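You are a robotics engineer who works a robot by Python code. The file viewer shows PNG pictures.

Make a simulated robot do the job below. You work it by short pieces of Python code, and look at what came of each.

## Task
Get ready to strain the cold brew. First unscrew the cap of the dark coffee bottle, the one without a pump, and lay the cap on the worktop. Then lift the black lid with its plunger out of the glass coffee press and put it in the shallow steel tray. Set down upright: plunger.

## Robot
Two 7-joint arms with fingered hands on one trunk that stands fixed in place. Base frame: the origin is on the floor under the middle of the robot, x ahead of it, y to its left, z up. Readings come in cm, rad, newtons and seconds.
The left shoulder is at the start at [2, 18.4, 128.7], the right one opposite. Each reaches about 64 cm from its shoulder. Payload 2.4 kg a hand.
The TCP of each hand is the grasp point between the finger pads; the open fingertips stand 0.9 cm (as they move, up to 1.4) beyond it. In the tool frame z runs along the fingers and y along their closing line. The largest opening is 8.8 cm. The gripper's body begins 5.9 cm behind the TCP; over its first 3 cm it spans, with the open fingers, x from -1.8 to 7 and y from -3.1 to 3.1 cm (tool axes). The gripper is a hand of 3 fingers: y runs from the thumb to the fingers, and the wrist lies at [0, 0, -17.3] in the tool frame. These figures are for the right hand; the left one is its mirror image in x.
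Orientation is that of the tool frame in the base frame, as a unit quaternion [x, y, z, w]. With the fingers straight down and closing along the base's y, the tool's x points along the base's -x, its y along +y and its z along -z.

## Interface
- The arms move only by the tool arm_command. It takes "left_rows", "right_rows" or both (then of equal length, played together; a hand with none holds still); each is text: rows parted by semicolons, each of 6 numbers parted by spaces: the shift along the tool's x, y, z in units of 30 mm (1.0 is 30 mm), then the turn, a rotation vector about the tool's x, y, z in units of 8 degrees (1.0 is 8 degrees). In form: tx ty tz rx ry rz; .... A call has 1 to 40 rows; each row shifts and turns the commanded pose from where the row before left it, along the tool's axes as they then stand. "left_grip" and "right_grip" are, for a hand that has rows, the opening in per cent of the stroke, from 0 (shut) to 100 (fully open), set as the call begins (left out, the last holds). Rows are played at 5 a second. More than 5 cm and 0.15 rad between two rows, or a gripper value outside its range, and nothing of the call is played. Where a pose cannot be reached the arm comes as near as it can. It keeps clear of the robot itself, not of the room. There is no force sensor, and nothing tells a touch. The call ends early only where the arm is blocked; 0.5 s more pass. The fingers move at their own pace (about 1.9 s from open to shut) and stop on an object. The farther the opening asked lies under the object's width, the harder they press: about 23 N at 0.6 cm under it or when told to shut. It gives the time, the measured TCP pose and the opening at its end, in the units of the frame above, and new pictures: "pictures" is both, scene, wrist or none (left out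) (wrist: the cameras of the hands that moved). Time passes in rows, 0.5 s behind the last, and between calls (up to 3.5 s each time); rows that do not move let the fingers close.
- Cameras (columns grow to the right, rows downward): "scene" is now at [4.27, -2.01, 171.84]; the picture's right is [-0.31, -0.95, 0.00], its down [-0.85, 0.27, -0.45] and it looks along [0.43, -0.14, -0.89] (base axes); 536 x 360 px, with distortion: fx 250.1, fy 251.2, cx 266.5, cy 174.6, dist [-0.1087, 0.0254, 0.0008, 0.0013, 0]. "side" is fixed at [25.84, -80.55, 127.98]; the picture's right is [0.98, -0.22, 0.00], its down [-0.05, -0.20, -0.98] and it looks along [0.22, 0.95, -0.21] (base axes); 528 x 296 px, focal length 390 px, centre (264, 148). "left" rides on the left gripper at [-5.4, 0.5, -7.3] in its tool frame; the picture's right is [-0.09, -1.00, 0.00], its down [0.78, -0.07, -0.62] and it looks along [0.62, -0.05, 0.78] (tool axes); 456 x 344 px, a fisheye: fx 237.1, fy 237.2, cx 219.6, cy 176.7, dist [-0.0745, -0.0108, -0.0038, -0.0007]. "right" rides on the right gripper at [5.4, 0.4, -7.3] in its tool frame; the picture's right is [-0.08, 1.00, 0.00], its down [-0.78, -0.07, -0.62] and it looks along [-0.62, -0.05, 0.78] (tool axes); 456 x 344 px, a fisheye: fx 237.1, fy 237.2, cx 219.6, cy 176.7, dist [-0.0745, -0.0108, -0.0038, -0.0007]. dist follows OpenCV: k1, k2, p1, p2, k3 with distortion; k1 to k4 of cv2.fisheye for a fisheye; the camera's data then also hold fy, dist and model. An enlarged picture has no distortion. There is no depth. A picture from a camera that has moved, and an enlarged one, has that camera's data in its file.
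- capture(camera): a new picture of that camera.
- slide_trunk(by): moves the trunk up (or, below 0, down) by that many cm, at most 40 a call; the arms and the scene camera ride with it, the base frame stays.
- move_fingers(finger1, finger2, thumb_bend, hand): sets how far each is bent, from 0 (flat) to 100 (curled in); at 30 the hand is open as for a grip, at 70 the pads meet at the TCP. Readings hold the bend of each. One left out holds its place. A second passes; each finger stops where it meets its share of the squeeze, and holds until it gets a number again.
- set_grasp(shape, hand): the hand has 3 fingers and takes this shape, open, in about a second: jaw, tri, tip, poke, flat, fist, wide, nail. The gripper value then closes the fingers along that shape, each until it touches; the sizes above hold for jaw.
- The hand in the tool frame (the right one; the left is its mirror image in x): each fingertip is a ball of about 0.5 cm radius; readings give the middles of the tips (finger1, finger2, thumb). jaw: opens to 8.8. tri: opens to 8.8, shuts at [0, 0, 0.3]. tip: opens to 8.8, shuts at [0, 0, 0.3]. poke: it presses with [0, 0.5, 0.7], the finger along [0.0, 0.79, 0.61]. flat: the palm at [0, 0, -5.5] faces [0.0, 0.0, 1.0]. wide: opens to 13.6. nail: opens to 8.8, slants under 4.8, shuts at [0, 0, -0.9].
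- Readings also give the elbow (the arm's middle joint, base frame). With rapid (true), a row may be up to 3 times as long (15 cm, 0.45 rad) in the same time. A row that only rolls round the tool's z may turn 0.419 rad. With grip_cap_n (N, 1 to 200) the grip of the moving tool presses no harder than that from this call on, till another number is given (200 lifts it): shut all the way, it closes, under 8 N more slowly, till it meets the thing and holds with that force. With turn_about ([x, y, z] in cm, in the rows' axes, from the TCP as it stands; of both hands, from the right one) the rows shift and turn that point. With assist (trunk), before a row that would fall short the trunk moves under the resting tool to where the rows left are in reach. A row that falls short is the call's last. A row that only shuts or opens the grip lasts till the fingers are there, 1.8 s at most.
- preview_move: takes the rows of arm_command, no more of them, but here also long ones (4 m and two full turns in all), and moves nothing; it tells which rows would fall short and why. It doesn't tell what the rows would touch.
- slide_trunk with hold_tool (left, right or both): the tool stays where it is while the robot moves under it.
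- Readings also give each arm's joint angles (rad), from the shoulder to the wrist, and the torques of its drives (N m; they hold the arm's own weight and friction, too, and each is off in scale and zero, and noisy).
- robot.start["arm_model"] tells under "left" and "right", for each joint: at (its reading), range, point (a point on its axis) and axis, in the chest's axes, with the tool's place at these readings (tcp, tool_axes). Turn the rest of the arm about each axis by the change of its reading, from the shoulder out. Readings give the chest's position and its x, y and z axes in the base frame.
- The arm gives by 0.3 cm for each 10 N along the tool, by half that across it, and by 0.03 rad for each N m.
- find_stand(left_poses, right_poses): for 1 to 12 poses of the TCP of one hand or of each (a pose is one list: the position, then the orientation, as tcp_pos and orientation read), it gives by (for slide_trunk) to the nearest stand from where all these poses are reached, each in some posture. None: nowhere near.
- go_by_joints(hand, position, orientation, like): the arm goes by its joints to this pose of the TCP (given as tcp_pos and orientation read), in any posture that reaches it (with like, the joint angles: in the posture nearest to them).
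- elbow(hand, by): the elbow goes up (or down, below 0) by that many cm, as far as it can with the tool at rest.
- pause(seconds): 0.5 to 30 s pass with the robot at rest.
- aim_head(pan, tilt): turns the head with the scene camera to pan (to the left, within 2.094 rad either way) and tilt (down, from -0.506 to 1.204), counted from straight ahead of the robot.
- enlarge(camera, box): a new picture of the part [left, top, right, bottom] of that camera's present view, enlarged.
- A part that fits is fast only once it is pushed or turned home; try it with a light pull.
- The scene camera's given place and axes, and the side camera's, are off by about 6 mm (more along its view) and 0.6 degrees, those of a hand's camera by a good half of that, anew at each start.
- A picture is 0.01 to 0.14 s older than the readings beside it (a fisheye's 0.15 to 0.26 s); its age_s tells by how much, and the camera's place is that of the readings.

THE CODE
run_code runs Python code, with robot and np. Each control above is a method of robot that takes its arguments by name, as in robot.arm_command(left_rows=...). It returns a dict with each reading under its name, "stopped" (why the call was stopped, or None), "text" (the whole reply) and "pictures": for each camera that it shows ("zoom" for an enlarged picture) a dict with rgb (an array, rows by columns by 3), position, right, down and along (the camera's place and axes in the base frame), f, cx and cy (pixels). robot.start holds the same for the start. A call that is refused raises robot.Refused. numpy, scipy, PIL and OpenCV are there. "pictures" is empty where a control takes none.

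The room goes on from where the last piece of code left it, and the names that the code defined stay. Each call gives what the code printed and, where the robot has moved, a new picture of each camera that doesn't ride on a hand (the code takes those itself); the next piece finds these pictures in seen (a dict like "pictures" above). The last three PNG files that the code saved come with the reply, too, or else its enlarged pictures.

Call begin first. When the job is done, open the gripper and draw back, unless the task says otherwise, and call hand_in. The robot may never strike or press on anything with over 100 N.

Request:
begin()

```text
The code runs in /workdir/runs/start0.
time_s: 0.0
left_tcp_pos: [40.0, 21.04, 125.43]
left_orientation: [0.0, 1.0, 0.0, 0.0]
left_gripper_width: 8.8
left_shape: jaw
left_bend: [30.0, 30.0, 30.0]
left_fingertips: [[-0.8, 4.9, 0.35], [0.78, 4.9, 0.35], [0.04, -5.01, 0.29]]
left_joint angles: [2.503, -0.052, -0.194, 1.227, 0.162, -1.293, 1.401]
left_joint torques: [7.16, -0.77, -0.6, -2.51, -0.04, 0.02, -0.1]
left_elbow: [18.24, 17.67, 146.31]
right_tcp_pos: [31.92, -15.46, 126.4]
right_orientation: [0.0, 1.0, 0.0, 0.001]
right_gripper_width: 8.78
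right_shape: jaw
right_bend: [30.0, 30.0, 30.0]
right_fingertips: [[0.8, 4.87, 0.37], [-0.77, 4.9, 0.39], [0.05, -5.01, 0.27]]
right_joint angles: [2.855, 0.07, 0.185, 1.747, -0.131, -1.127, -1.354]
right_joint torques: [3.43, 0.39, 0.34, -1.72, -0.01, 0.02, -0.01]
right_elbow: [11.06, -19.31, 150.91]
trunk travel left (down, up): [-50.0, 33.0]
chest position: [-0.02, -0.01, 128.7]
chest axes: [[1.0, 0.0004, -0.0003], [-0.0004, 1.0, 0.0], [0.0003, 0.0, 1.0]]
head pan, tilt: [-0.312, 1.105]
at 0 s; pictures: scene, side
```

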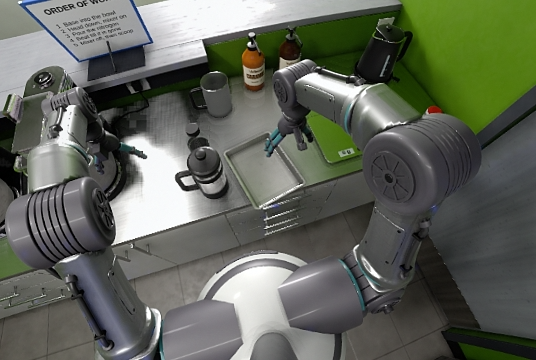

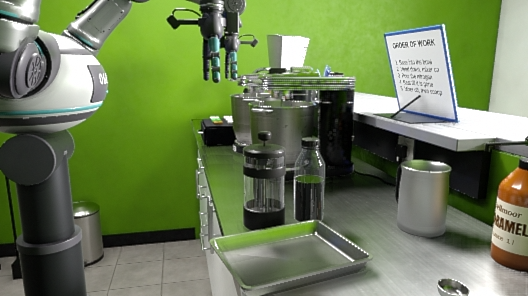

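```python
import json
print(robot.start.keys())
print(robot.start["arm_model"])
r1=robot.enlarge(camera="scene",box=[160,100,310,215])
r2=robot.enlarge(camera="side",box=[200,120,380,296])
for r in (r1,r2):
    z=r['pictures']['zoom']; print({k:v for k,v in z.items() if k!='rgb'}, z['rgb'].shape)
```

```text
dict_keys(['stopped', 'text', 'time_s', 'left_tcp_pos', 'left_orientation', 'left_gripper_width', 'left_shape', 'left_bend', 'left_fingertips', 'left_joint angles', 'left_joint torques', 'left_elbow', 'right_tcp_pos', 'right_orientation', 'right_gripper_width', 'right_shape', 'right_bend', 'right_fingertips', 'right_joint angles', 'right_joint torques', 'right_elbow', 'trunk travel left (down, up)', 'chest position', 'chest axes', 'head pan, tilt', 'pictures', 'arm_model'])
{'left': {'at': [2.50333, -0.05236, -0.19338, 1.22766, 0.16266, -1.29399, 1.40063], 'range': [[-1.15192, 2.96706], [-0.40143, 2.56563], [-2.56563, 2.56563], [0.03491, 2.51327], [-2.86234, 2.86234], [-2.00713, 2.00713], [-3.00197, 3.00197]], 'point': [[1.97, 12.32, 0.02], [1.97, 18.43, 0.02], [6.24, 18.06, 5.78], [18.28, 17.68, 17.7], [25.74, 18.54, 18.26], [39.98, 20.99, 14.16], [39.98, 20.99, 8.66]], 'axis': [[0.0, -1.0, 0.0], [-0.8032, 0.0, 0.5956], [-0.5948, 0.0523, -0.8021], [-0.1238, 0.98, 0.1557], [-0.9481, -0.1632, 0.273], [0.1696, -0.9855, 0.0], [-0.0002, 0.0, 1.0]], 'slides': [False, False, False, False, False, False, False], 'tcp': [39.98, 20.99, -3.15], 'tool_axes': [[-1.0, -0.0003, -0.0002], [-0.0003, 1.0, 0.0], [0.0002, 0.0, -1.0]]}, 'right': {'at': [2.85484, 0.06981, 0.18588, 1.74742, -0.1309, -1.12661, -1.35507], 'range': [[-1.15192, 2.96706], [-0.40143, 2.56563], [-2.56563, 2.56563], [0.03491, 2.51327], [-2.86234, 2.86234], [-2.00713, 2.00713], [-3.00197, 3.00197]], 'point': [[1.97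, -12.32, 0.02], [1.97, -18.43, 0.02], [3.99, -18.93, 6.89], [11.19, -19.62, 22.22], [18.59, -18.34, 21.53], [31.83, -15.44, 15.08], [31.83, -15.44, 9.58]], 'axis': [[0.0, -1.0, 0.0], [0.9592, 0.0, -0.2826], [0.2819, -0.0697, 0.9569], [-0.1578, 0.9804, 0.1179], [0.8821, 0.1937, -0.4294], [0.2144, -0.9767, -0.0001], [0.0003, 0.0001, -1.0]], 'slides': [False, False, False, False, False, False, False], 'tcp': [31.84, -15.43, -2.23], 'tool_axes': [[-1.0, -0.0004, -0.0003], [-0.0004, 1.0, 0.0001], [0.0003, 0.0001, -1.0]]}}
{'position': array([  4.27,  -2.01, 171.84]), 'right': array([-3.076e-01, -9.515e-01,  1.000e-04]), 'down': array([-0.8501,  0.2748, -0.4493]), 'along': array([ 0.4275, -0.1383, -0.8934]), 'f': 758.5, 'cx': 367.9, 'cy': 232.6, 'age_s': 0.019} (357, 536, 3)
{'position': array([ 25.84, -80.55, 127.98]), 'right': array([ 0.9755, -0.22  ,  0.    ]), 'down': array([-0.0459, -0.2035, -0.978 ]), 'along': array([ 0.2151,  0.954 , -0.2086]), 'f': 655.4, 'cx': 220.3, 'cy': 47.1, 'age_s': 0.115} (296, 528, 3)
at 0 s; pictures: 002_zoom.png, 003_zoom.png
```

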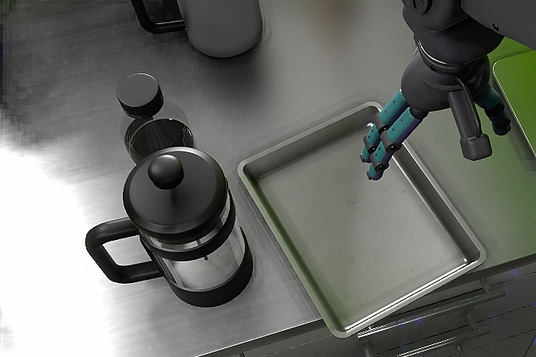

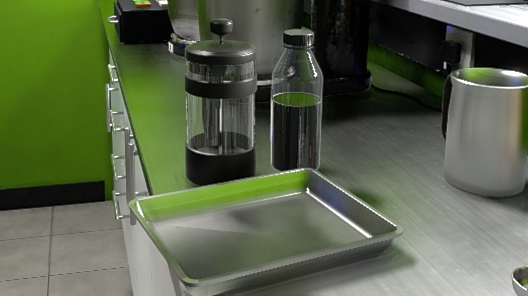

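```python
import cv2
from PIL import Image
from scipy.spatial.transform import Rotation as R
def ray(c,u,v):
    d=np.array(c['along'])+np.array(c['right'])*(u-c['cx'])/c['f']+np.array(c['down'])*(v-c['cy'])/c['f']
    return np.array(c['position'],float), d/np.linalg.norm(d)
def tri(*rs):
    A=np.zeros((3,3));b=np.zeros(3)
    for p,d in rs:
        M=np.eye(3)-np.outer(d,d);A+=M;b+=M@p
    x=np.linalg.solve(A,b)
    return x,[float(np.linalg.norm(np.cross(x-p,d))) for p,d in rs]
def onz(r,z):
    p,d=r; return p+d*(z-p[2])/d[2]
def proj(c,x):
    v=np.array(x,float)-c['position']; z=v@c['along']
    return np.array([c['cx']+c['f']*(v@c['right'])/z,c['cy']+c['f']*(v@c['down'])/z])
def zoom(cam,box,name=None,s=2):
    z=robot.enlarge(camera=cam,box=box)['pictures']['zoom']
    if name:
        im=Image.fromarray(z['rgb']); im=im.resize((im.width*s,im.height*s),Image.LANCZOS); im.save(name)
    return z
np.set_printoptions(precision=2,suppress=True)
A=zoom('scene',[165,112,245,206],'a.png')
B=zoom('side',[230,125,340,235],'b.png')
C=zoom('scene',[0,0,536,360],'c.png')
for z in (A,B,C): print({k:v for k,v in z.items() if k!='rgb'}, z['rgb'].shape)
```

```text
{'position': array([  4.27,  -2.01, 171.84]), 'right': array([-0.31, -0.95,  0.  ]), 'down': array([-0.85,  0.27, -0.45]), 'along': array([ 0.43, -0.14, -0.89]), 'f': 931.9, 'cx': 502.2, 'cy': 238.5, 'age_s': 0.019} (357, 536, 3)
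{'position': array([ 25.84, -80.55, 127.98]), 'right': array([ 0.98, -0.22,  0.  ]), 'down': array([-0.05, -0.2 , -0.98]), 'along': array([ 0.22,  0.95, -0.21]), 'f': 1048.7, 'cx': 207.5, 'cy': 61.9, 'age_s': 0.115} (296, 528, 3)
{'position': array([  4.27,  -2.01, 171.84]), 'right': array([-0.31, -0.95,  0.  ]), 'down': array([-0.85,  0.27, -0.45]), 'along': array([ 0.43, -0.14, -0.89]), 'f': 219.6, 'cx': 268.1, 'cy': 173.9, 'age_s': 0.019} (357, 536, 3)
at 0 s; pictures: a.png, b.png, c.png
```

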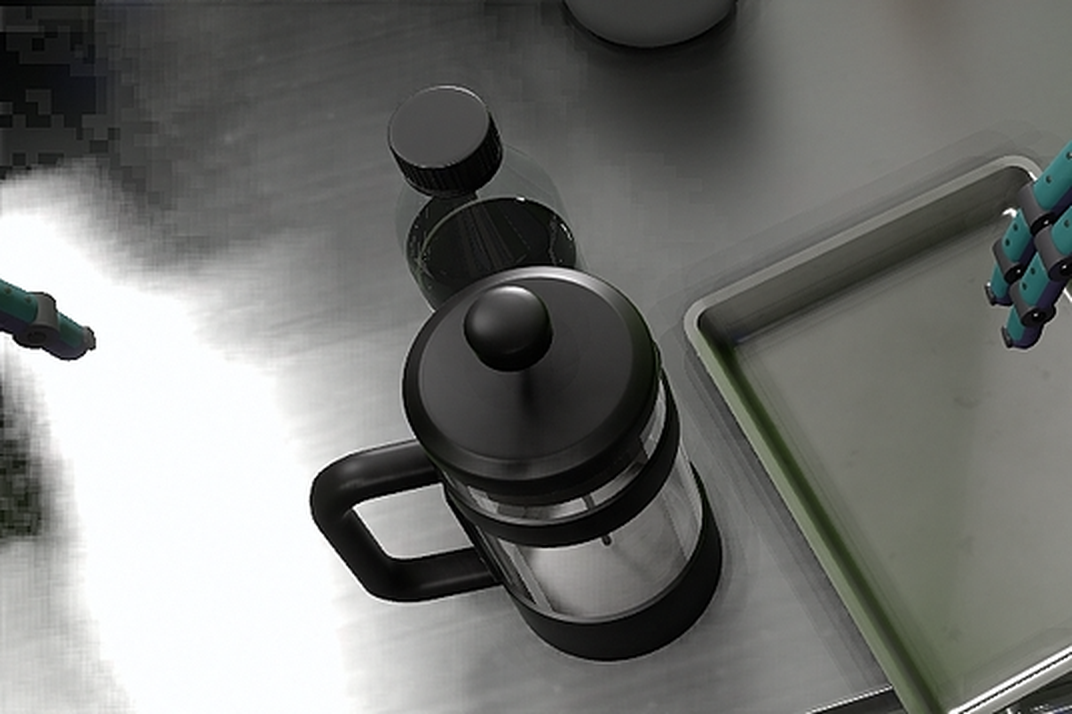

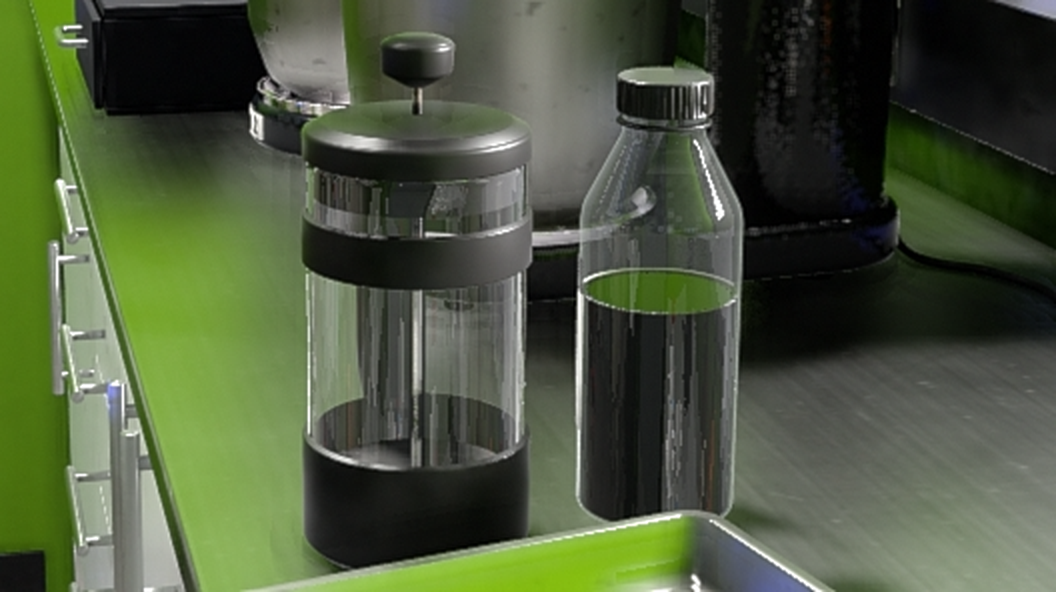

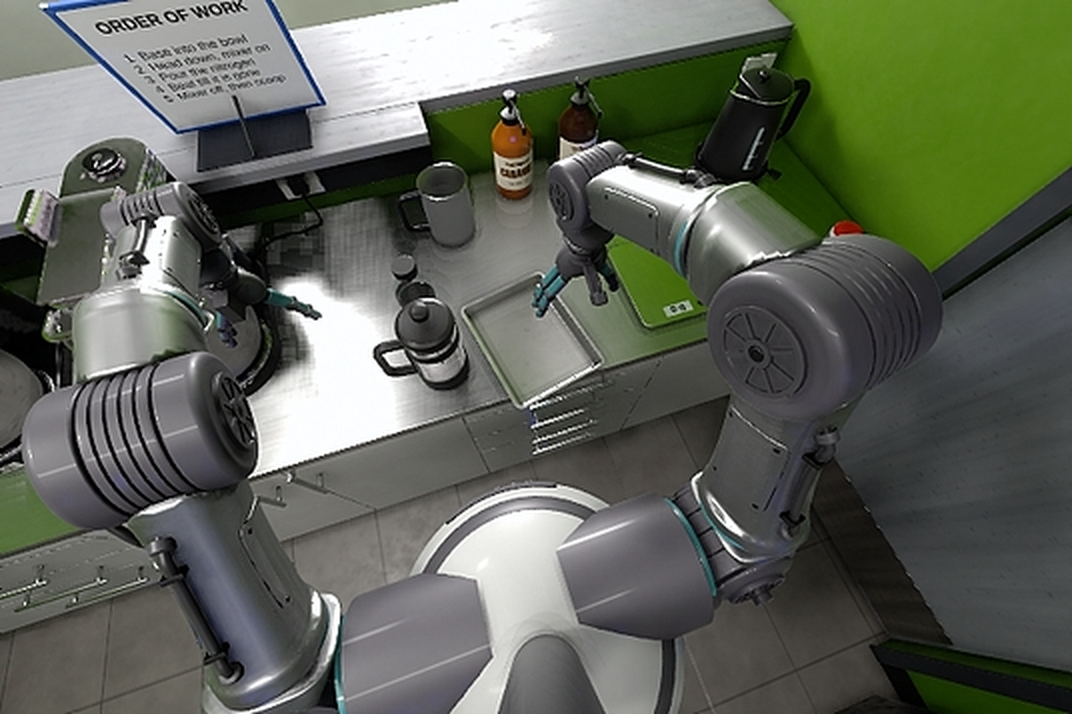

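```python
def r2(c,u,v,s=2): return ray(c,(u+0.5)/s-0.5,(v+0.5)/s-0.5)
print('cap top',tri(r2(A,439,127),r2(B,665,76)))
print('knob top',tri(r2(A,503,314),r2(B,418,39)))
print('knob c',tri(r2(A,508,327),r2(B,418,59)))
print('lid rim',tri(r2(A,529,373),r2(B,416,130)))
print('tray corner', tri(r2(A,691,310),r2(C,463,306)))
S=robot.start['pictures']
Zs=r2_=None
Z1=zoom('scene',[210,120,320,215],'a.png'); Z2=zoom('side',[200,200,380,296],'b.png'); Z3=zoom('side',[200,60,440,260],'c.png')
```

```text
cap top (array([ 56.21,   5.45, 110.62]), [0.32720541707831385, 0.3272054170783348])
knob top (array([ 44.91,   4.45, 112.93]), [0.24251188008586305, 0.24251188008588553])
knob c (array([ 44.9 ,   4.48, 112.06]), [0.2586265390232729, 0.25862653902325006])
lid rim (array([ 44.75,   4.45, 108.98]), [0.32620151842885114, 0.3262015184288554])
tray corner (array([  4.27,  -2.01, 171.84]), [2.0534738295732295e-12, 2.0580897093666524e-12])
at 0 s; pictures: a.png, b.png, c.png
```

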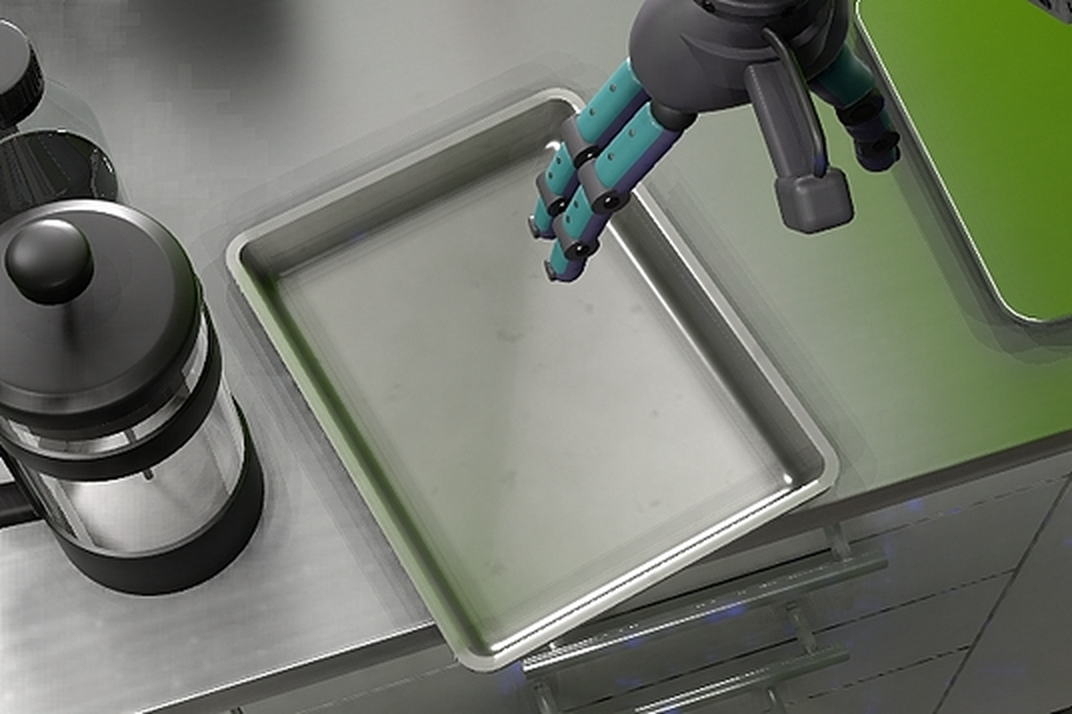

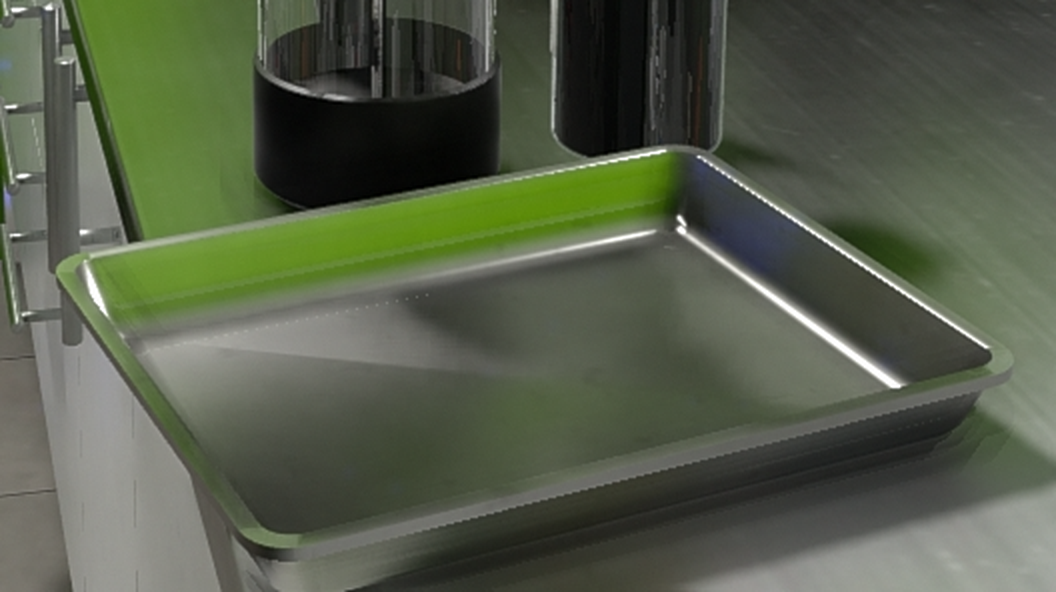

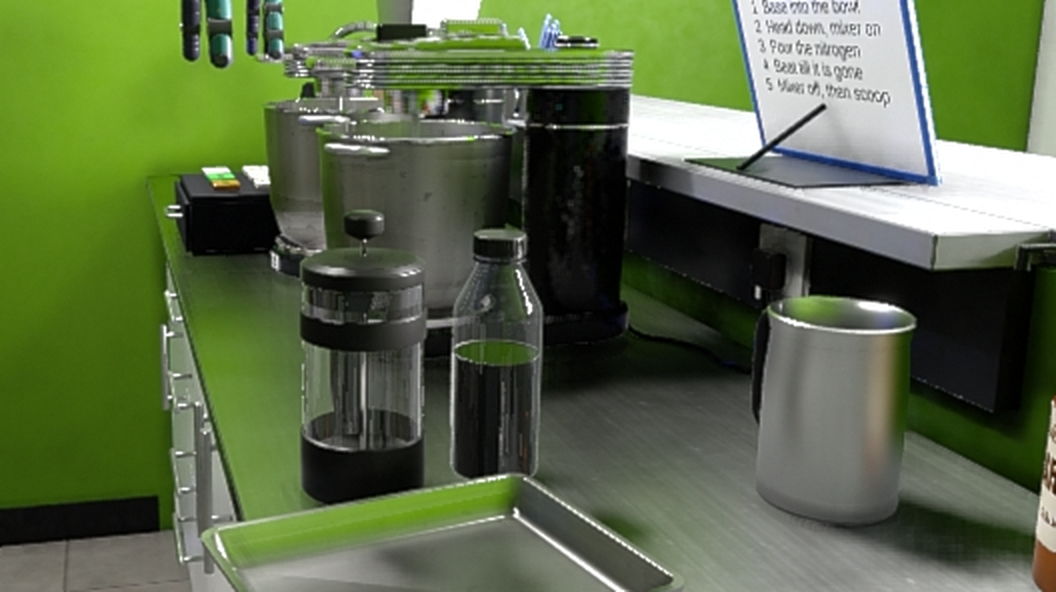

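```python
tr={}
for n,(a,b) in dict(FL=((232,252),(683,148)),FR=((570,91),(1010,366)),NR=((836,472),(264,548)),NL=((474,668),(60,268))).items():
    tr[n]=tri(r2(Z1,*a),r2(Z2,*b)); print(n,tr[n])
print('floor FL',tri(r2(Z1,278,275),r2(Z2,681,226)))
# side cam sizes
def sidept(c,u,v,y):
    p,d=r2(c,u,v); return p+d*(y-p[1])/d[1]
def wid(c,u1,u2,v,x):
    z=(np.array(x)-c['position'])@c['along']; return (u2-u1)/2/c['f']*z
print('cap',wid(B,616,714,90,[56.2,5.4,110]),'bottle',wid(B,578,742,300,[56.2,5.4,100]),'lid',wid(B,302,531,140,[44.8,4.5,108]),'knob',wid(B,381,456,60,[44.8,4.5,112]),'base',wid(B,304,529,520,[44.8,4.5,92]))
for nm,u,v,y in [('cap bot front',665,121,3.4),('cap top front',665,86,3.4),('shoulder',660,225,5.4),('liquid',658,290,5.4),('bottle bot',655,503,5.4),('press bot',416,532,4.5),('lid bot',416,158,4.5),('knob bot',418,85,4.5),('knob top',418,36,4.5)]:
    print(nm,sidept(B,u,v,y))
print('press base in A', [onz(r2(A,607,660),z) for z in (90,91,92)])
print('counter edge',[onz(r2(Z1,u,v),90.5) for u,v in [(140,712),(436,622),(1070,430)]])
print('jug',tri(r2(C,443,183),r2(Z3,842,315)))
```

```text
FL (array([55.39, -2.12, 93.32]), [0.36280934360441547, 0.3628093436043898])
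FR (array([ 59.32, -20.95,  93.4 ]), [0.26732731069043014, 0.2673273106904242])
NR (array([ 34.92, -25.82,  93.47]), [0.19185765509926866, 0.1918576550992683])
NL (array([31.07, -7.16, 93.31]), [0.21995861327748947, 0.21995861327749028])
floor FL (array([54.75, -3.99, 91.02]), [0.2877658637021266, 0.2877658637021445])
cap 4.311615176885668 bottle 7.378464620959283 lid 9.759175977877371 knob 3.166399733002765 base 9.946753313626392
cap bot front [ 55.8    3.4  109.25]
cap top front [ 55.76   3.4  110.79]
shoulder [ 56.4    5.4  104.07]
liquid [ 56.38   5.4  101.05]
bottle bot [56.5   5.4  90.87]
press bot [45.04  4.5  90.9 ]
lid bot [ 45.04   4.5  107.91]
knob bot [ 45.12   4.5  111.08]
knob top [ 45.12   4.5  113.18]
press base in A [array([40.06,  6.  , 90.  ]), array([39.62,  5.9 , 91.  ]), array([39.18,  5.8 , 92.  ])]
counter edge [array([34.44,  7.55, 90.5 ]), array([34.46, -6.34, 90.5 ]), array([ 34.47, -38.33,  90.5 ])]
jug (array([ 79.67,  -5.71, 105.32]), [0.5035730370711756, 0.5035730370711738])
at 0 s; pictures: none, as the robot has not moved
```

```python
def save(z,name,s=2):
    im=Image.fromarray(z['rgb']); im=im.resize((im.width*s,im.height*s),Image.LANCZOS); im.save(name)
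L=robot.capture(camera='left'); print(L['text'])
Lc=L['pictures']['left']; print({k:v for k,v in Lc.items() if k!='rgb'})
Rc=robot.capture(camera='right')['pictures']['right']
save(Lc,'a.png'); save(Rc,'b.png')
M=zoom('scene',[60,70,220,230],'c.png')
print('handle',[onz(r2(A,312,500),z) for z in (104,105,106)],[onz(r2(A,385,590),z) for z in (94,95,96)])
```

```text
taken
{'position': array([ 45.37,  21.55, 132.69]), 'right': array([ 0.08, -1.  , -0.  ]), 'down': array([-0.78, -0.07,  0.62]), 'along': array([-0.62, -0.05, -0.78]), 'f': 237.1, 'cx': 219.6, 'cy': 176.7, 'fy': 237.2, 'dist': array([-0.07, -0.01, -0.  , -0.  ]), 'model': 'fisheye', 'age_s': 0.24}
handle [array([ 44.39,  14.5 , 104.  ]), array([ 43.8 ,  14.26, 105.  ]), array([ 43.21,  14.01, 106.  ])] [array([44.73, 14.46, 94.  ]), array([44.21, 14.25, 95.  ]), array([43.69, 14.04, 96.  ])]
at 0 s; pictures: a.png, b.png, c.png
```

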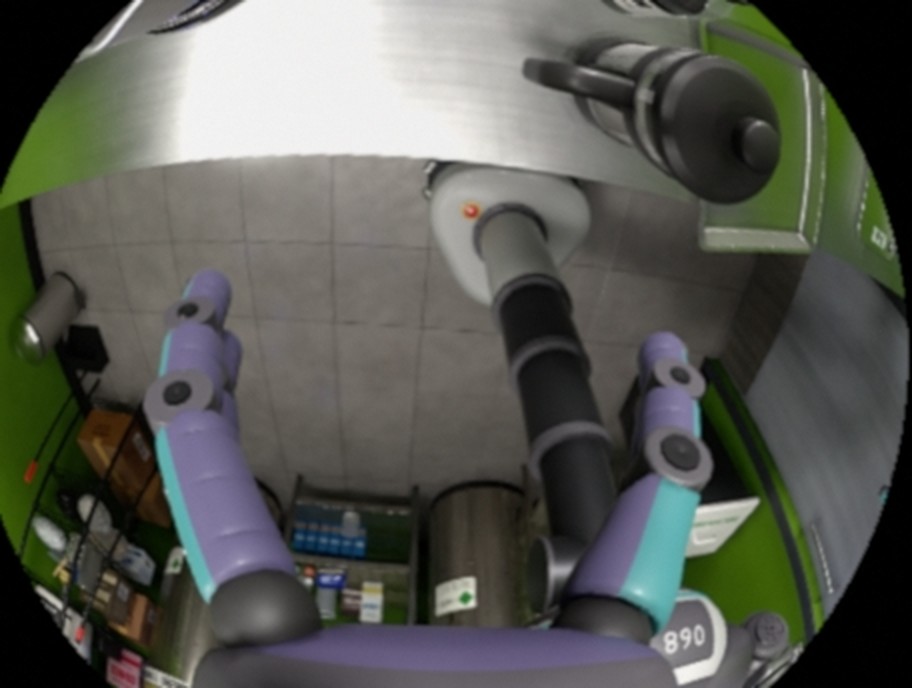

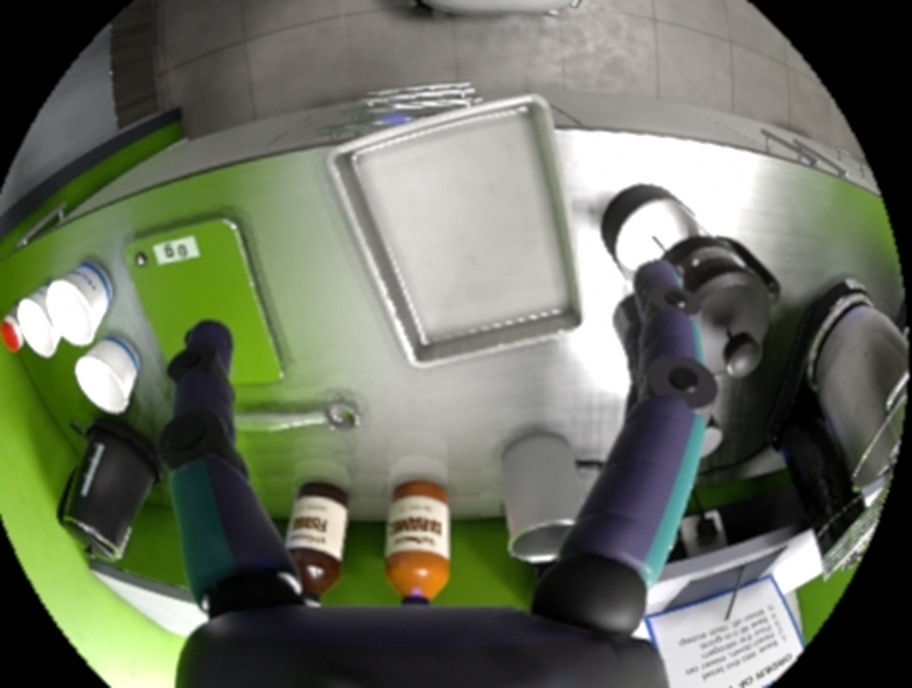

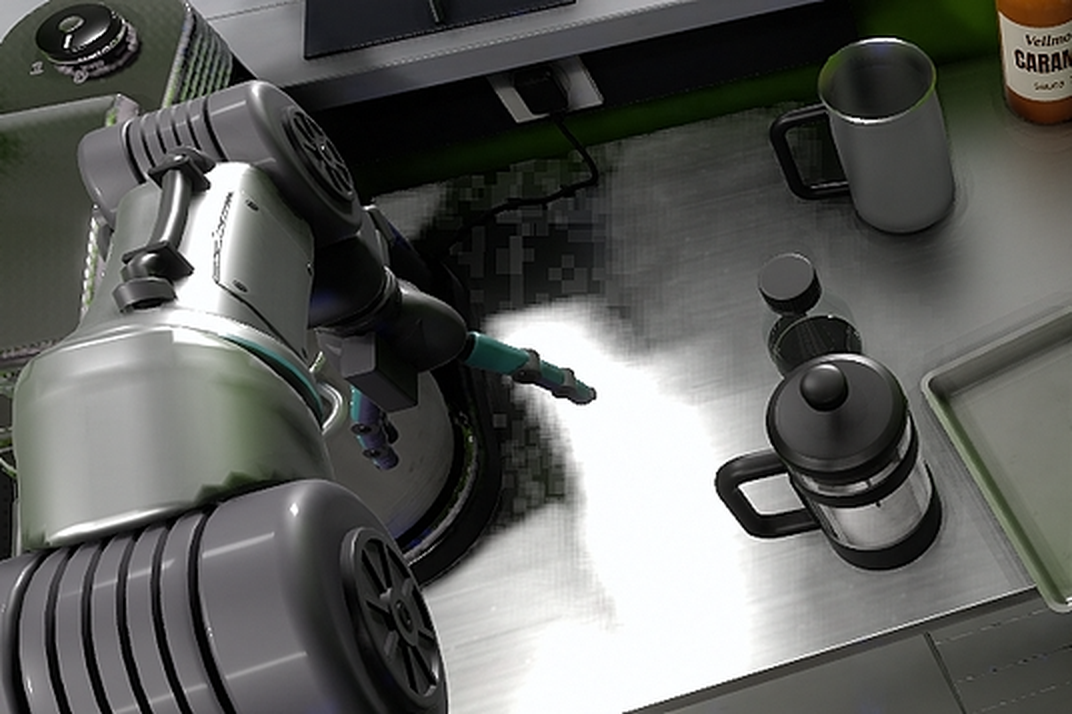

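```python
st=dict(robot.start)
def upd(r):
    global st
    if 'left_tcp_pos' in r or 'right_tcp_pos' in r:
        st={**st,**{k:v for k,v in r.items() if k!='pictures'}}
    return r
def pose(h): return np.array(st[h+'_tcp_pos'],float), R.from_quat(st[h+'_orientation'])
def ori(a,p,roll=0):
    a,p=np.radians([a,p])
    z=np.array([np.cos(p)*np.cos(a),np.cos(p)*np.sin(a),-np.sin(p)]); y=np.array([-np.sin(a),np.cos(a),0]); x=np.cross(y,z)
    return R.from_matrix(np.c_[x,y,z])*R.from_euler('z',roll,degrees=True)
def mkrows(p0,R0,wps,step=1.5,ang=6):
    rows=[]
    for p1,R1 in wps:
        p1=np.array(p1,float)
        rv=(R0.inv()*R1).as_rotvec()
        n=int(max(1,np.ceil(np.linalg.norm(p1-p0)/step),np.ceil(np.degrees(np.linalg.norm(rv))/ang)))
        for i in range(n):
            Ri=R0*R.from_rotvec(rv*i/n)
            rows.append(np.r_[Ri.inv().apply((p1-p0)/n)/3, np.degrees(rv/n)/8])
        p0,R0=p1,R1
    return rows
def txt(rows): return '; '.join(' '.join('%.5f'%v for v in r) for r in rows)
def show(h):
    p,Rr=pose(h); m=Rr.as_matrix()
    print(h,'t',st['time_s'],'p',p,'z',np.round(m[:,2],3).tolist(),'y',np.round(m[:,1],3).tolist(),'w',st[h+'_gripper_width'],'q',st[h+'_joint angles'],'elb',st[h+'_elbow'],'chest',st['chest position'][2],'tq',st[h+'_joint torques'])
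def move(h,wps,step=1.5,ang=6,grip=None,**kw):
    rows=mkrows(*pose(h),wps,step,ang)
    for i in range(0,len(rows),40):
        a={h+'_rows':txt(rows[i:i+40])}
        if grip is not None: a[h+'_grip']=grip
        r=upd(robot.arm_command(**a,**kw))
        if r['stopped']: print('STOPPED',r['stopped']); break
    show(h); return r
def prev(h,wps,step=4,ang=8):
    rows=mkrows(*pose(h),wps,step,ang)
    r=robot.preview_move(**{h+'_rows':txt(rows)}); print(len(rows),r['text']); return r
def grip(h,g,n=1,**kw):
    r=upd(robot.arm_command(**{h+'_rows':txt([np.zeros(6)]*n),h+'_grip':g},**kw)); show(h); return r
AM=robot.start['arm_model']
def fk(h,q,cz):
    m=AM[h]; T=np.eye(4); pts=[]
    for i in range(7):
        p=np.array(m['point'][i]); ax=np.array(m['axis'][i]); ax=ax/np.linalg.norm(ax)
        pts.append(T[:3,:3]@p+T[:3,3]+[0,0,cz])
        Rm=R.from_rotvec(ax*(q[i]-m['at'][i])).as_matrix(); Ti=np.eye(4); Ti[:3,:3]=Rm; Ti[:3,3]=p-Rm@p; T=T@Ti
    return T[:3,:3]@np.array(m['tcp'])+T[:3,3]+[0,0,cz], R.from_matrix(T[:3,:3]@np.array(m['tool_axes']).T), np.array(pts)
print('mixer base',[onz(r2(M,u,v),92) for u,v in [(430,580),(490,520),(497,460),(470,300)]])
BOT=np.array([56.3,5.4]); PR=np.array([44.9,4.5])
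for a,p in [(-55,15),(-58,15),(-60,10),(-55,25),(-50,20),(-62,0)]:
    r=robot.find_stand(left_poses=[[*BOT,101.5,*ori(a,p).as_quat()]]); print(a,p,r['text'])
prev('left',[((44,14,126),ori(-45,15))])
```

```text
mixer base [array([49.79, 41.23, 92.  ]), array([53.86, 36.22, 92.  ]), array([59.6 , 35.33, 92.  ]), array([78.02, 36.79, 92.  ])]
-55 15 by: None
-58 15 by: None
-60 10 by: None
-55 25 by: None
-50 20 by: -20.0
-62 0 by: None
11 every row is in reach
left fingertips at the last pose, as now bent (base frame): [[47.8, 17.1, 126.8], [47.5, 17.3, 125.2], [40.7, 10.2, 126.0]]
at 0 s; pictures: scene, side
```

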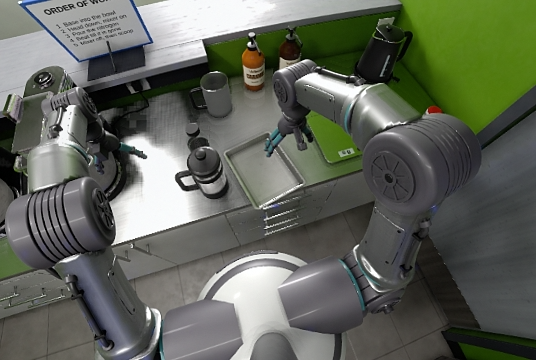

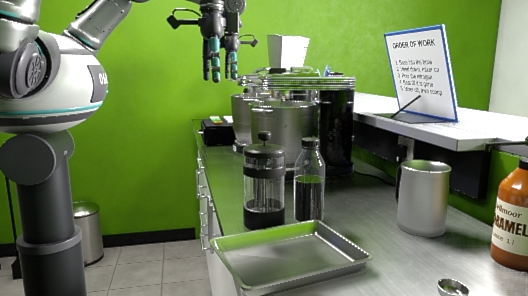

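```python
for a,p in [(-50,15),(-53,15),(-55,15),(-58,15),(-60,10)]:
    o=ori(a,p); z=128.7-17.3*np.sin(np.radians(p))-2
    w=np.r_[BOT,z]-o.apply([0,0,17.3]); print(a,p,'wrist dist',np.linalg.norm(w-[2,18.4,128.7]))
    prev('left',[((44,14,126),ori(-45,15)),((*BOT,z),o)])
```

```text
-50 15 wrist dist 43.60503184184364
15 every row is in reach
left fingertips at the last pose, as now bent (base frame): [[60.3, 8.1, 123.0], [60.1, 8.4, 121.4], [52.6, 1.9, 122.2]]
-53 15 wrist dist 44.28988989867686
15 every row is in reach
left fingertips at the last pose, as now bent (base frame): [[60.5, 7.9, 123.0], [60.2, 8.2, 121.4], [52.5, 2.1, 122.2]]
-55 15 wrist dist 44.76524071035284
15 every row is in reach
left fingertips at the last pose, as now bent (base frame): [[60.6, 7.7, 123.0], [60.3, 8.1, 121.4], [52.3, 2.2, 122.2]]
-58 15 wrist dist 45.50384150037945
15 every row is in reach
left fingertips at the last pose, as now bent (base frame): [[60.7, 7.5, 123.0], [60.5, 7.9, 121.4], [52.2, 2.5, 122.2]]
-60 10 wrist dist 45.8586576500355
15 every row is in reach
left fingertips at the last pose, as now bent (base frame): [[60.8, 7.4, 124.5], [60.6, 7.6, 122.9], [52.1, 2.6, 123.7]]
at 0 s; pictures: scene, side
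```

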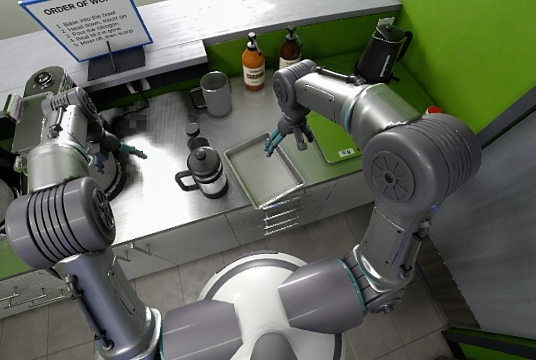

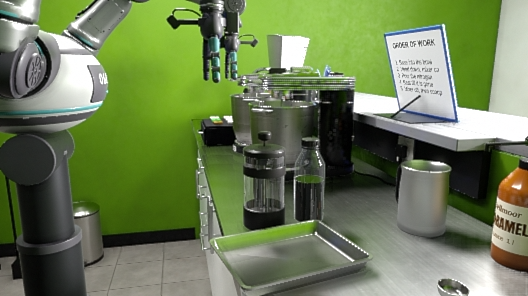

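```python
r=move('left',[((44,14,126),ori(-45,15)),((53,8.5,124),ori(-55,15))],step=1.5,ang=5)
Lc=robot.capture(camera='left')['pictures']['left']; save(Lc,'a.png')
L1=zoom('left',[100,100,380,344],'b.png')
M=zoom('scene',[90,60,250,210],'c.png')
```

```text
left t 5.7 p [ 53.01   8.48 124.04] z [0.554, -0.792, -0.256] y [0.819, 0.573, -0.0] w 8.8 q [1.754, 0.606, 1.203, 1.138, 0.012, -0.476, 0.134] elb [22.71, 29.89, 131.41] chest 128.7 tq [7.98, -0.67, 2.54, -0.79, 0.07, 0.09, -0.14]
at 6 s; pictures: scene, side, a.png, b.png, c.png
```

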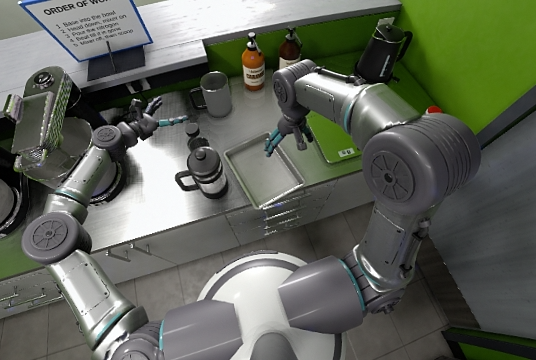

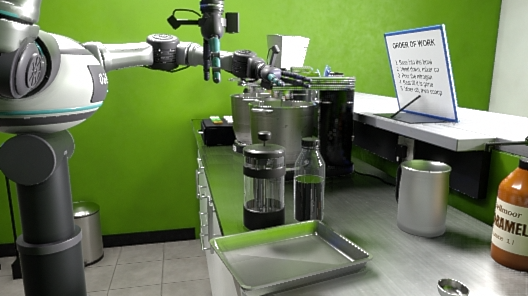

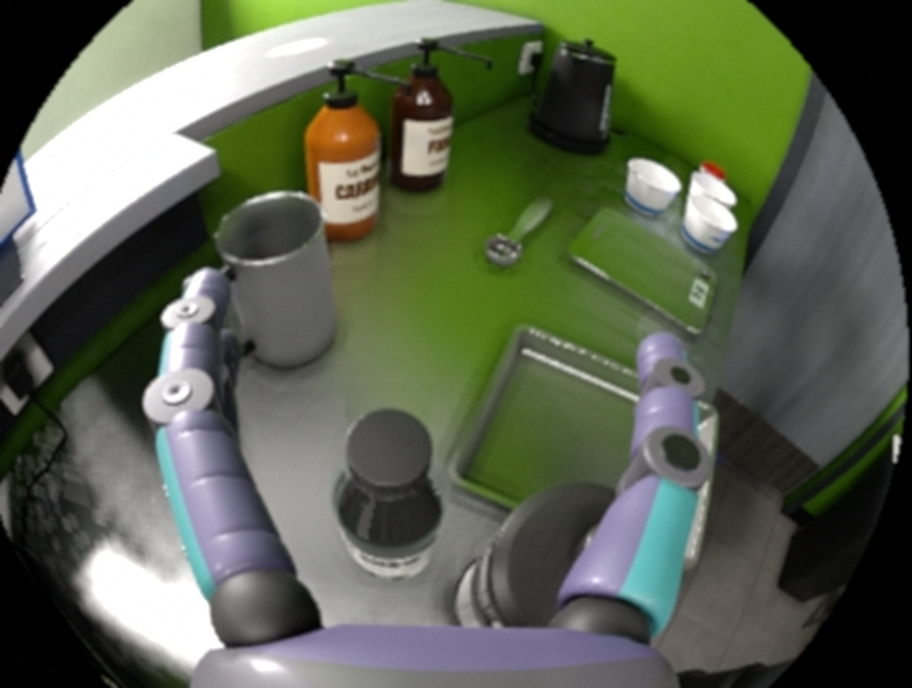

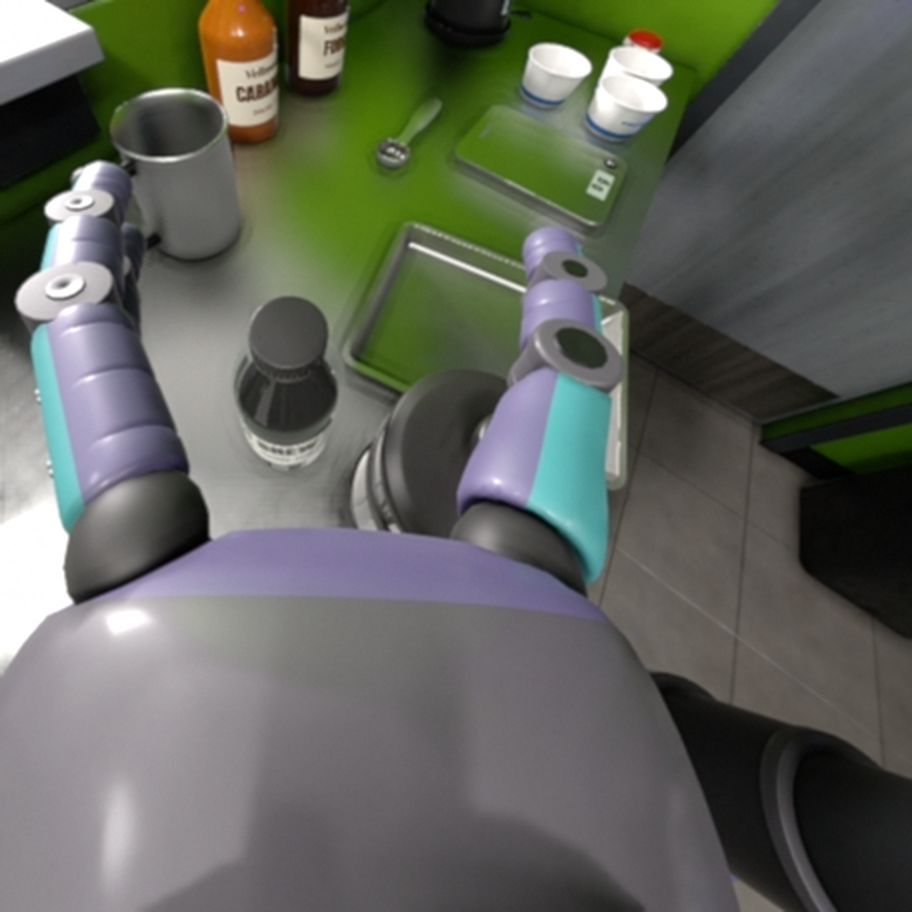

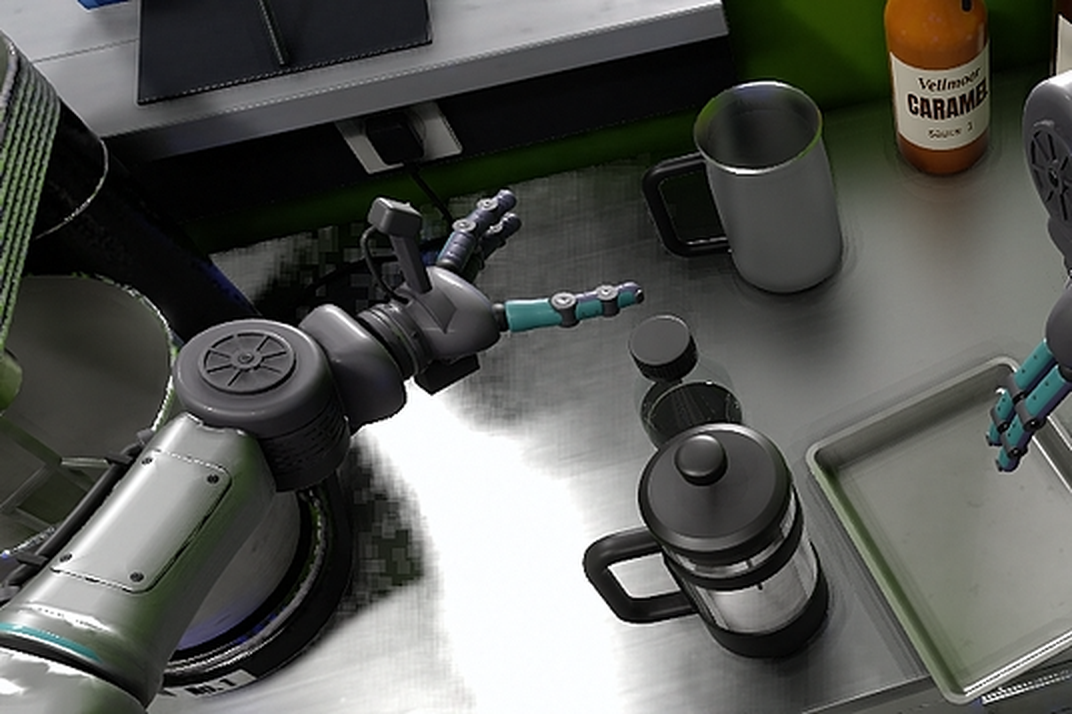

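```python
def tips(h):
    p,Rr=pose(h); return p+Rr.apply(np.array(st[h+'_fingertips']))
def mark(z,pts,name,s=2,lines=()):
    im=np.array(Image.fromarray(z['rgb']).resize((z['rgb'].shape[1]*s,z['rgb'].shape[0]*s),Image.LANCZOS))
    for x in pts:
        u=(proj(z,x)+0.5)*s-0.5; cv2.circle(im,(int(round(u[0])),int(round(u[1]))),2,(255,0,0),-1)
    for l in lines:
        U=np.array([(proj(z,x)+0.5)*s-0.5 for x in l]); cv2.polylines(im,[np.round(U*16).astype(np.int32)],False,(255,255,0),1,cv2.LINE_AA,4)
    Image.fromarray(im).save(name)
def circ(c,r,z): 
    t=np.linspace(0,2*np.pi,60); return np.c_[c[0]+r*np.cos(t),c[1]+r*np.sin(t),np.full(60,z)]
print('cap via left',onz(r2(L1,289,329),110.7), tri(r2(L1,289,329),r2(B,665,76)), tri(r2(L1,289,329),r2(A,439,127)))
print('bowl rim', [onz(r2(M,u,v),113) for u,v in [(170,350),(120,290),(160,425)]])
M2=zoom('scene',[130,85,230,150]); mark(M2,tips('left'),'a.png')
S2=zoom('side',[195,35,325,105]); mark(S2,np.r_[tips('left'),tips('right')],'b.png')
M3=zoom('scene',[245,110,325,165]); mark(M3,tips('right'),'c.png')
```

```text
cap via left [ 56.49   6.04 110.7 ] (array([ 56.59,   6.  , 110.68]), [0.08766614963132227, 0.08766614963132642]) (array([ 56.86,   5.6 , 109.39]), [0.04144062966108666, 0.041440629661085006])
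bowl rim [array([ 62.86,  35.68, 113.  ]), array([ 69.12,  38.93, 113.  ]), array([ 56.95,  36.22, 113.  ])]
at 6 s; pictures: a.png, b.png, c.png
```

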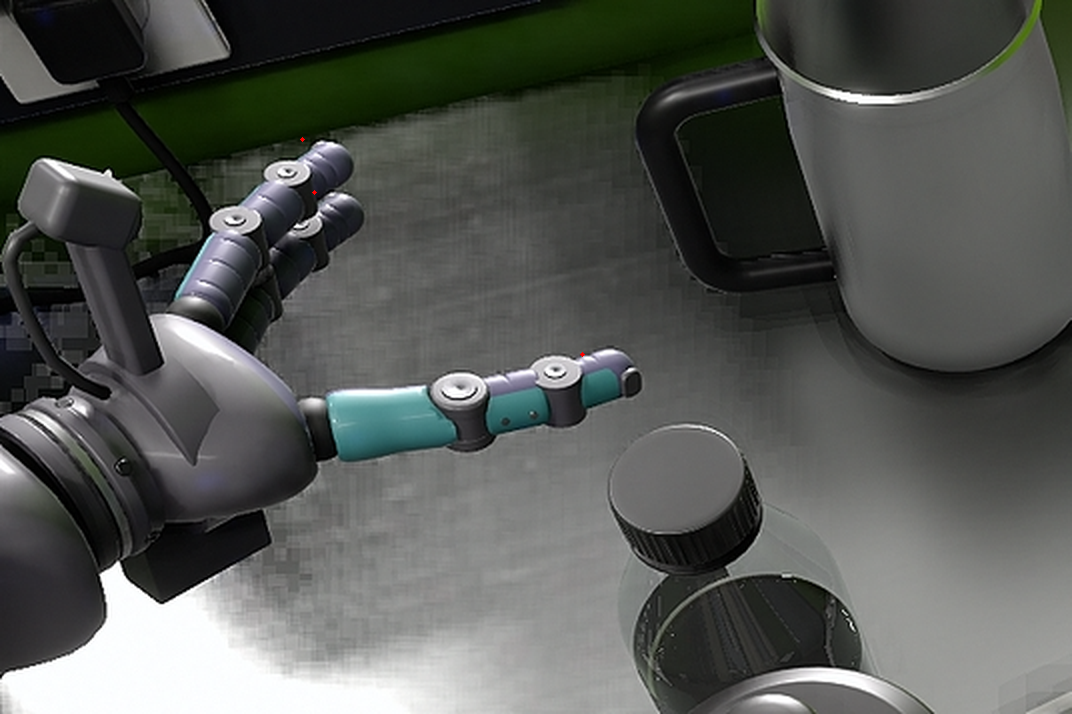

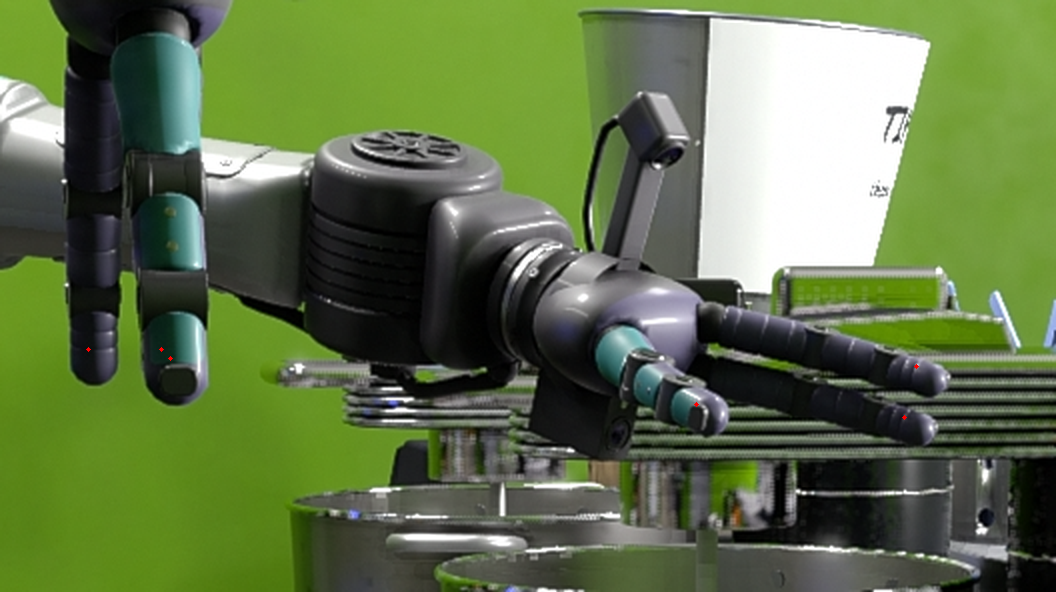

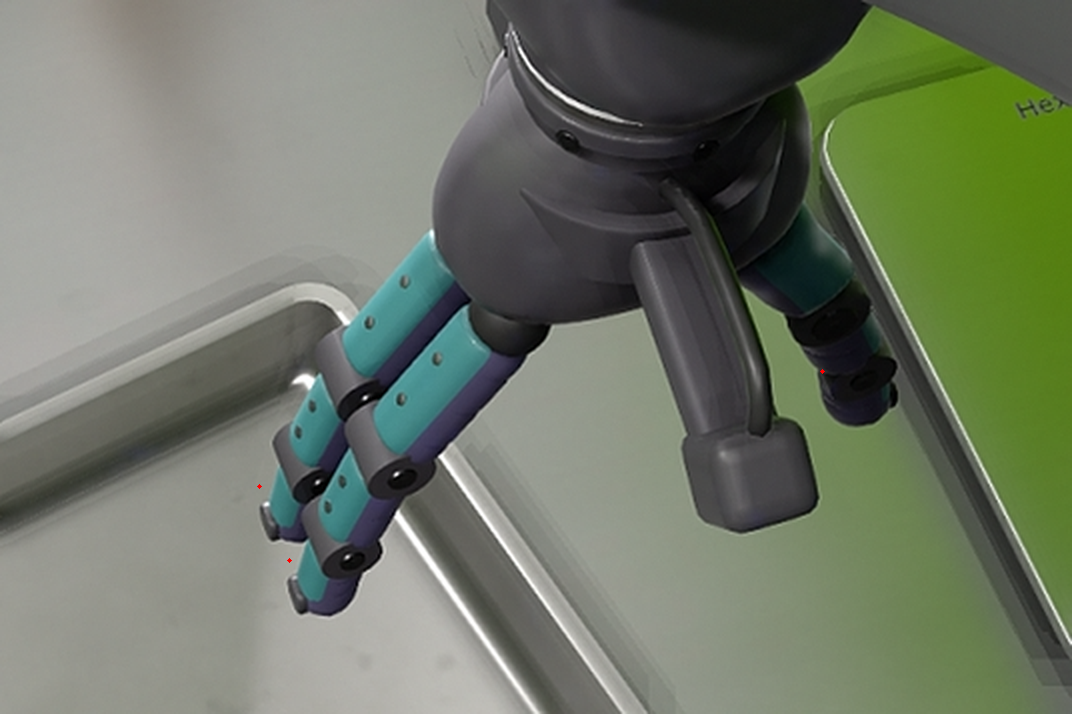

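```python
from scipy.optimize import least_squares
obs={'scene':[], 'side':[]}
tl,trr=tips('left'),tips('right')
obs['scene']+=[(M2,tl[0],(331,162)),(M2,tl[1],(343,213)),(M2,tl[2],(615,373)),(M3,trr[0],(330,588)),(M3,trr[1],(295,515)),(M3,trr[2],(855,398))]
obs['side']+=[(S2,tl[0],(929,378)),(S2,tl[1],(917,428)),(S2,tl[2],(708,416)),(S2,trr[0],(94,363)),(S2,trr[2],(176,376))]
CAL={}
def corr(c,k):
    if k not in CAL: return c
    x=CAL[k]; Bm=np.c_[c['right'],c['down'],c['along']]
    B2=Bm@R.from_rotvec(np.radians(x[3:])).as_matrix()
    return {**c,'position':c['position']+Bm@x[:3],'right':B2[:,0],'down':B2[:,1],'along':B2[:,2]}
def fit(k,sp=0.4,sa=0.4,sig=0.08):
    def f(x):
        CAL[k]=x; res=list(x[:3]/sp)+list(x[3:]/sa)
        for c,X,uv in obs[k]:
            c2=corr(c,k); d=(X-c2['position'])@c2['along']
            res+=list((proj(c2,X)-((np.array(uv)+0.5)/2-0.5))*d/c['f']/sig)
        return np.array(res)
    s=least_squares(f,np.zeros(6)); f(s.x); print(k,s.x,'res cm',s.fun[6:]*sig)
fit('scene');fit('side')
a,b=corr(A,'scene'),corr(B,'side')
print('cap top',tri(r2(a,439,127),r2(b,665,76)),tri(r2(a,439,127),r2(b,665,76),r2(L1,289,329)))
print('knob c',tri(r2(a,508,327),r2(b,418,59)))
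print('lid rim',tri(r2(a,529,373),r2(b,416,130)))
z1,z2=corr(Z1,'scene'),corr(Z2,'side')
for n,(aa,bb) in dict(FL=((232,252),(683,148)),FR=((570,91),(1010,366)),NR=((836,472),(264,548)),NL=((474,668),(60,268))).items():
    tr[n]=tri(r2(z1,*aa),r2(z2,*bb)); print(n,tr[n])
print('floor FL',tri(r2(z1,278,275),r2(z2,681,226)))
mark(L1,tl,'a.png',lines=[circ((56.4,6.0),2.1,110.9),circ((56.4,6.0),3.65,101.2),circ((56.4,6.0),3.65,91),circ((45,5.1),4.9,109.2)])
```

```text
scene [-0.45 -0.29 -0.13  0.16 -0.18 -0.01] res cm [ 0.04 -0.03  0.03  0.02 -0.08  0.04 -0.06 -0.    0.01 -0.03  0.05 -0.  ]
side [ 0.17 -0.26  0.25  0.07 -0.31  0.01] res cm [-0.01 -0.02 -0.02  0.02 -0.02  0.    0.05  0.01  0.01 -0.03]
cap top (array([ 56.29,   6.03, 111.1 ]), [0.004113361744979422, 0.004113361744972281]) (array([ 56.35,   6.11, 111.06]), [0.07514940882048914, 0.042520017309690676, 0.06956212169759028])
knob c (array([ 44.98,   5.02, 112.53]), [0.07649230216578665, 0.07649230216576997])
lid rim (array([ 44.84,   4.99, 109.44]), [0.02026036882786242, 0.02026036882786327])
FL (array([55.55, -1.5 , 93.74]), [0.01508290815862308, 0.01508290815860326])
FR (array([ 59.59, -20.29,  93.73]), [0.07445977194141175, 0.0744597719414194])
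NR (array([ 35.19, -25.26,  93.76]), [0.16872897375667703, 0.16872897375668922])
NL (array([31.26, -6.64, 93.68]), [0.17602750982935056, 0.1760275098293643])
floor FL (array([54.93, -3.38, 91.43]), [0.09466882937228974, 0.0946688293722837])
at 6 s; pictures: a.png
```

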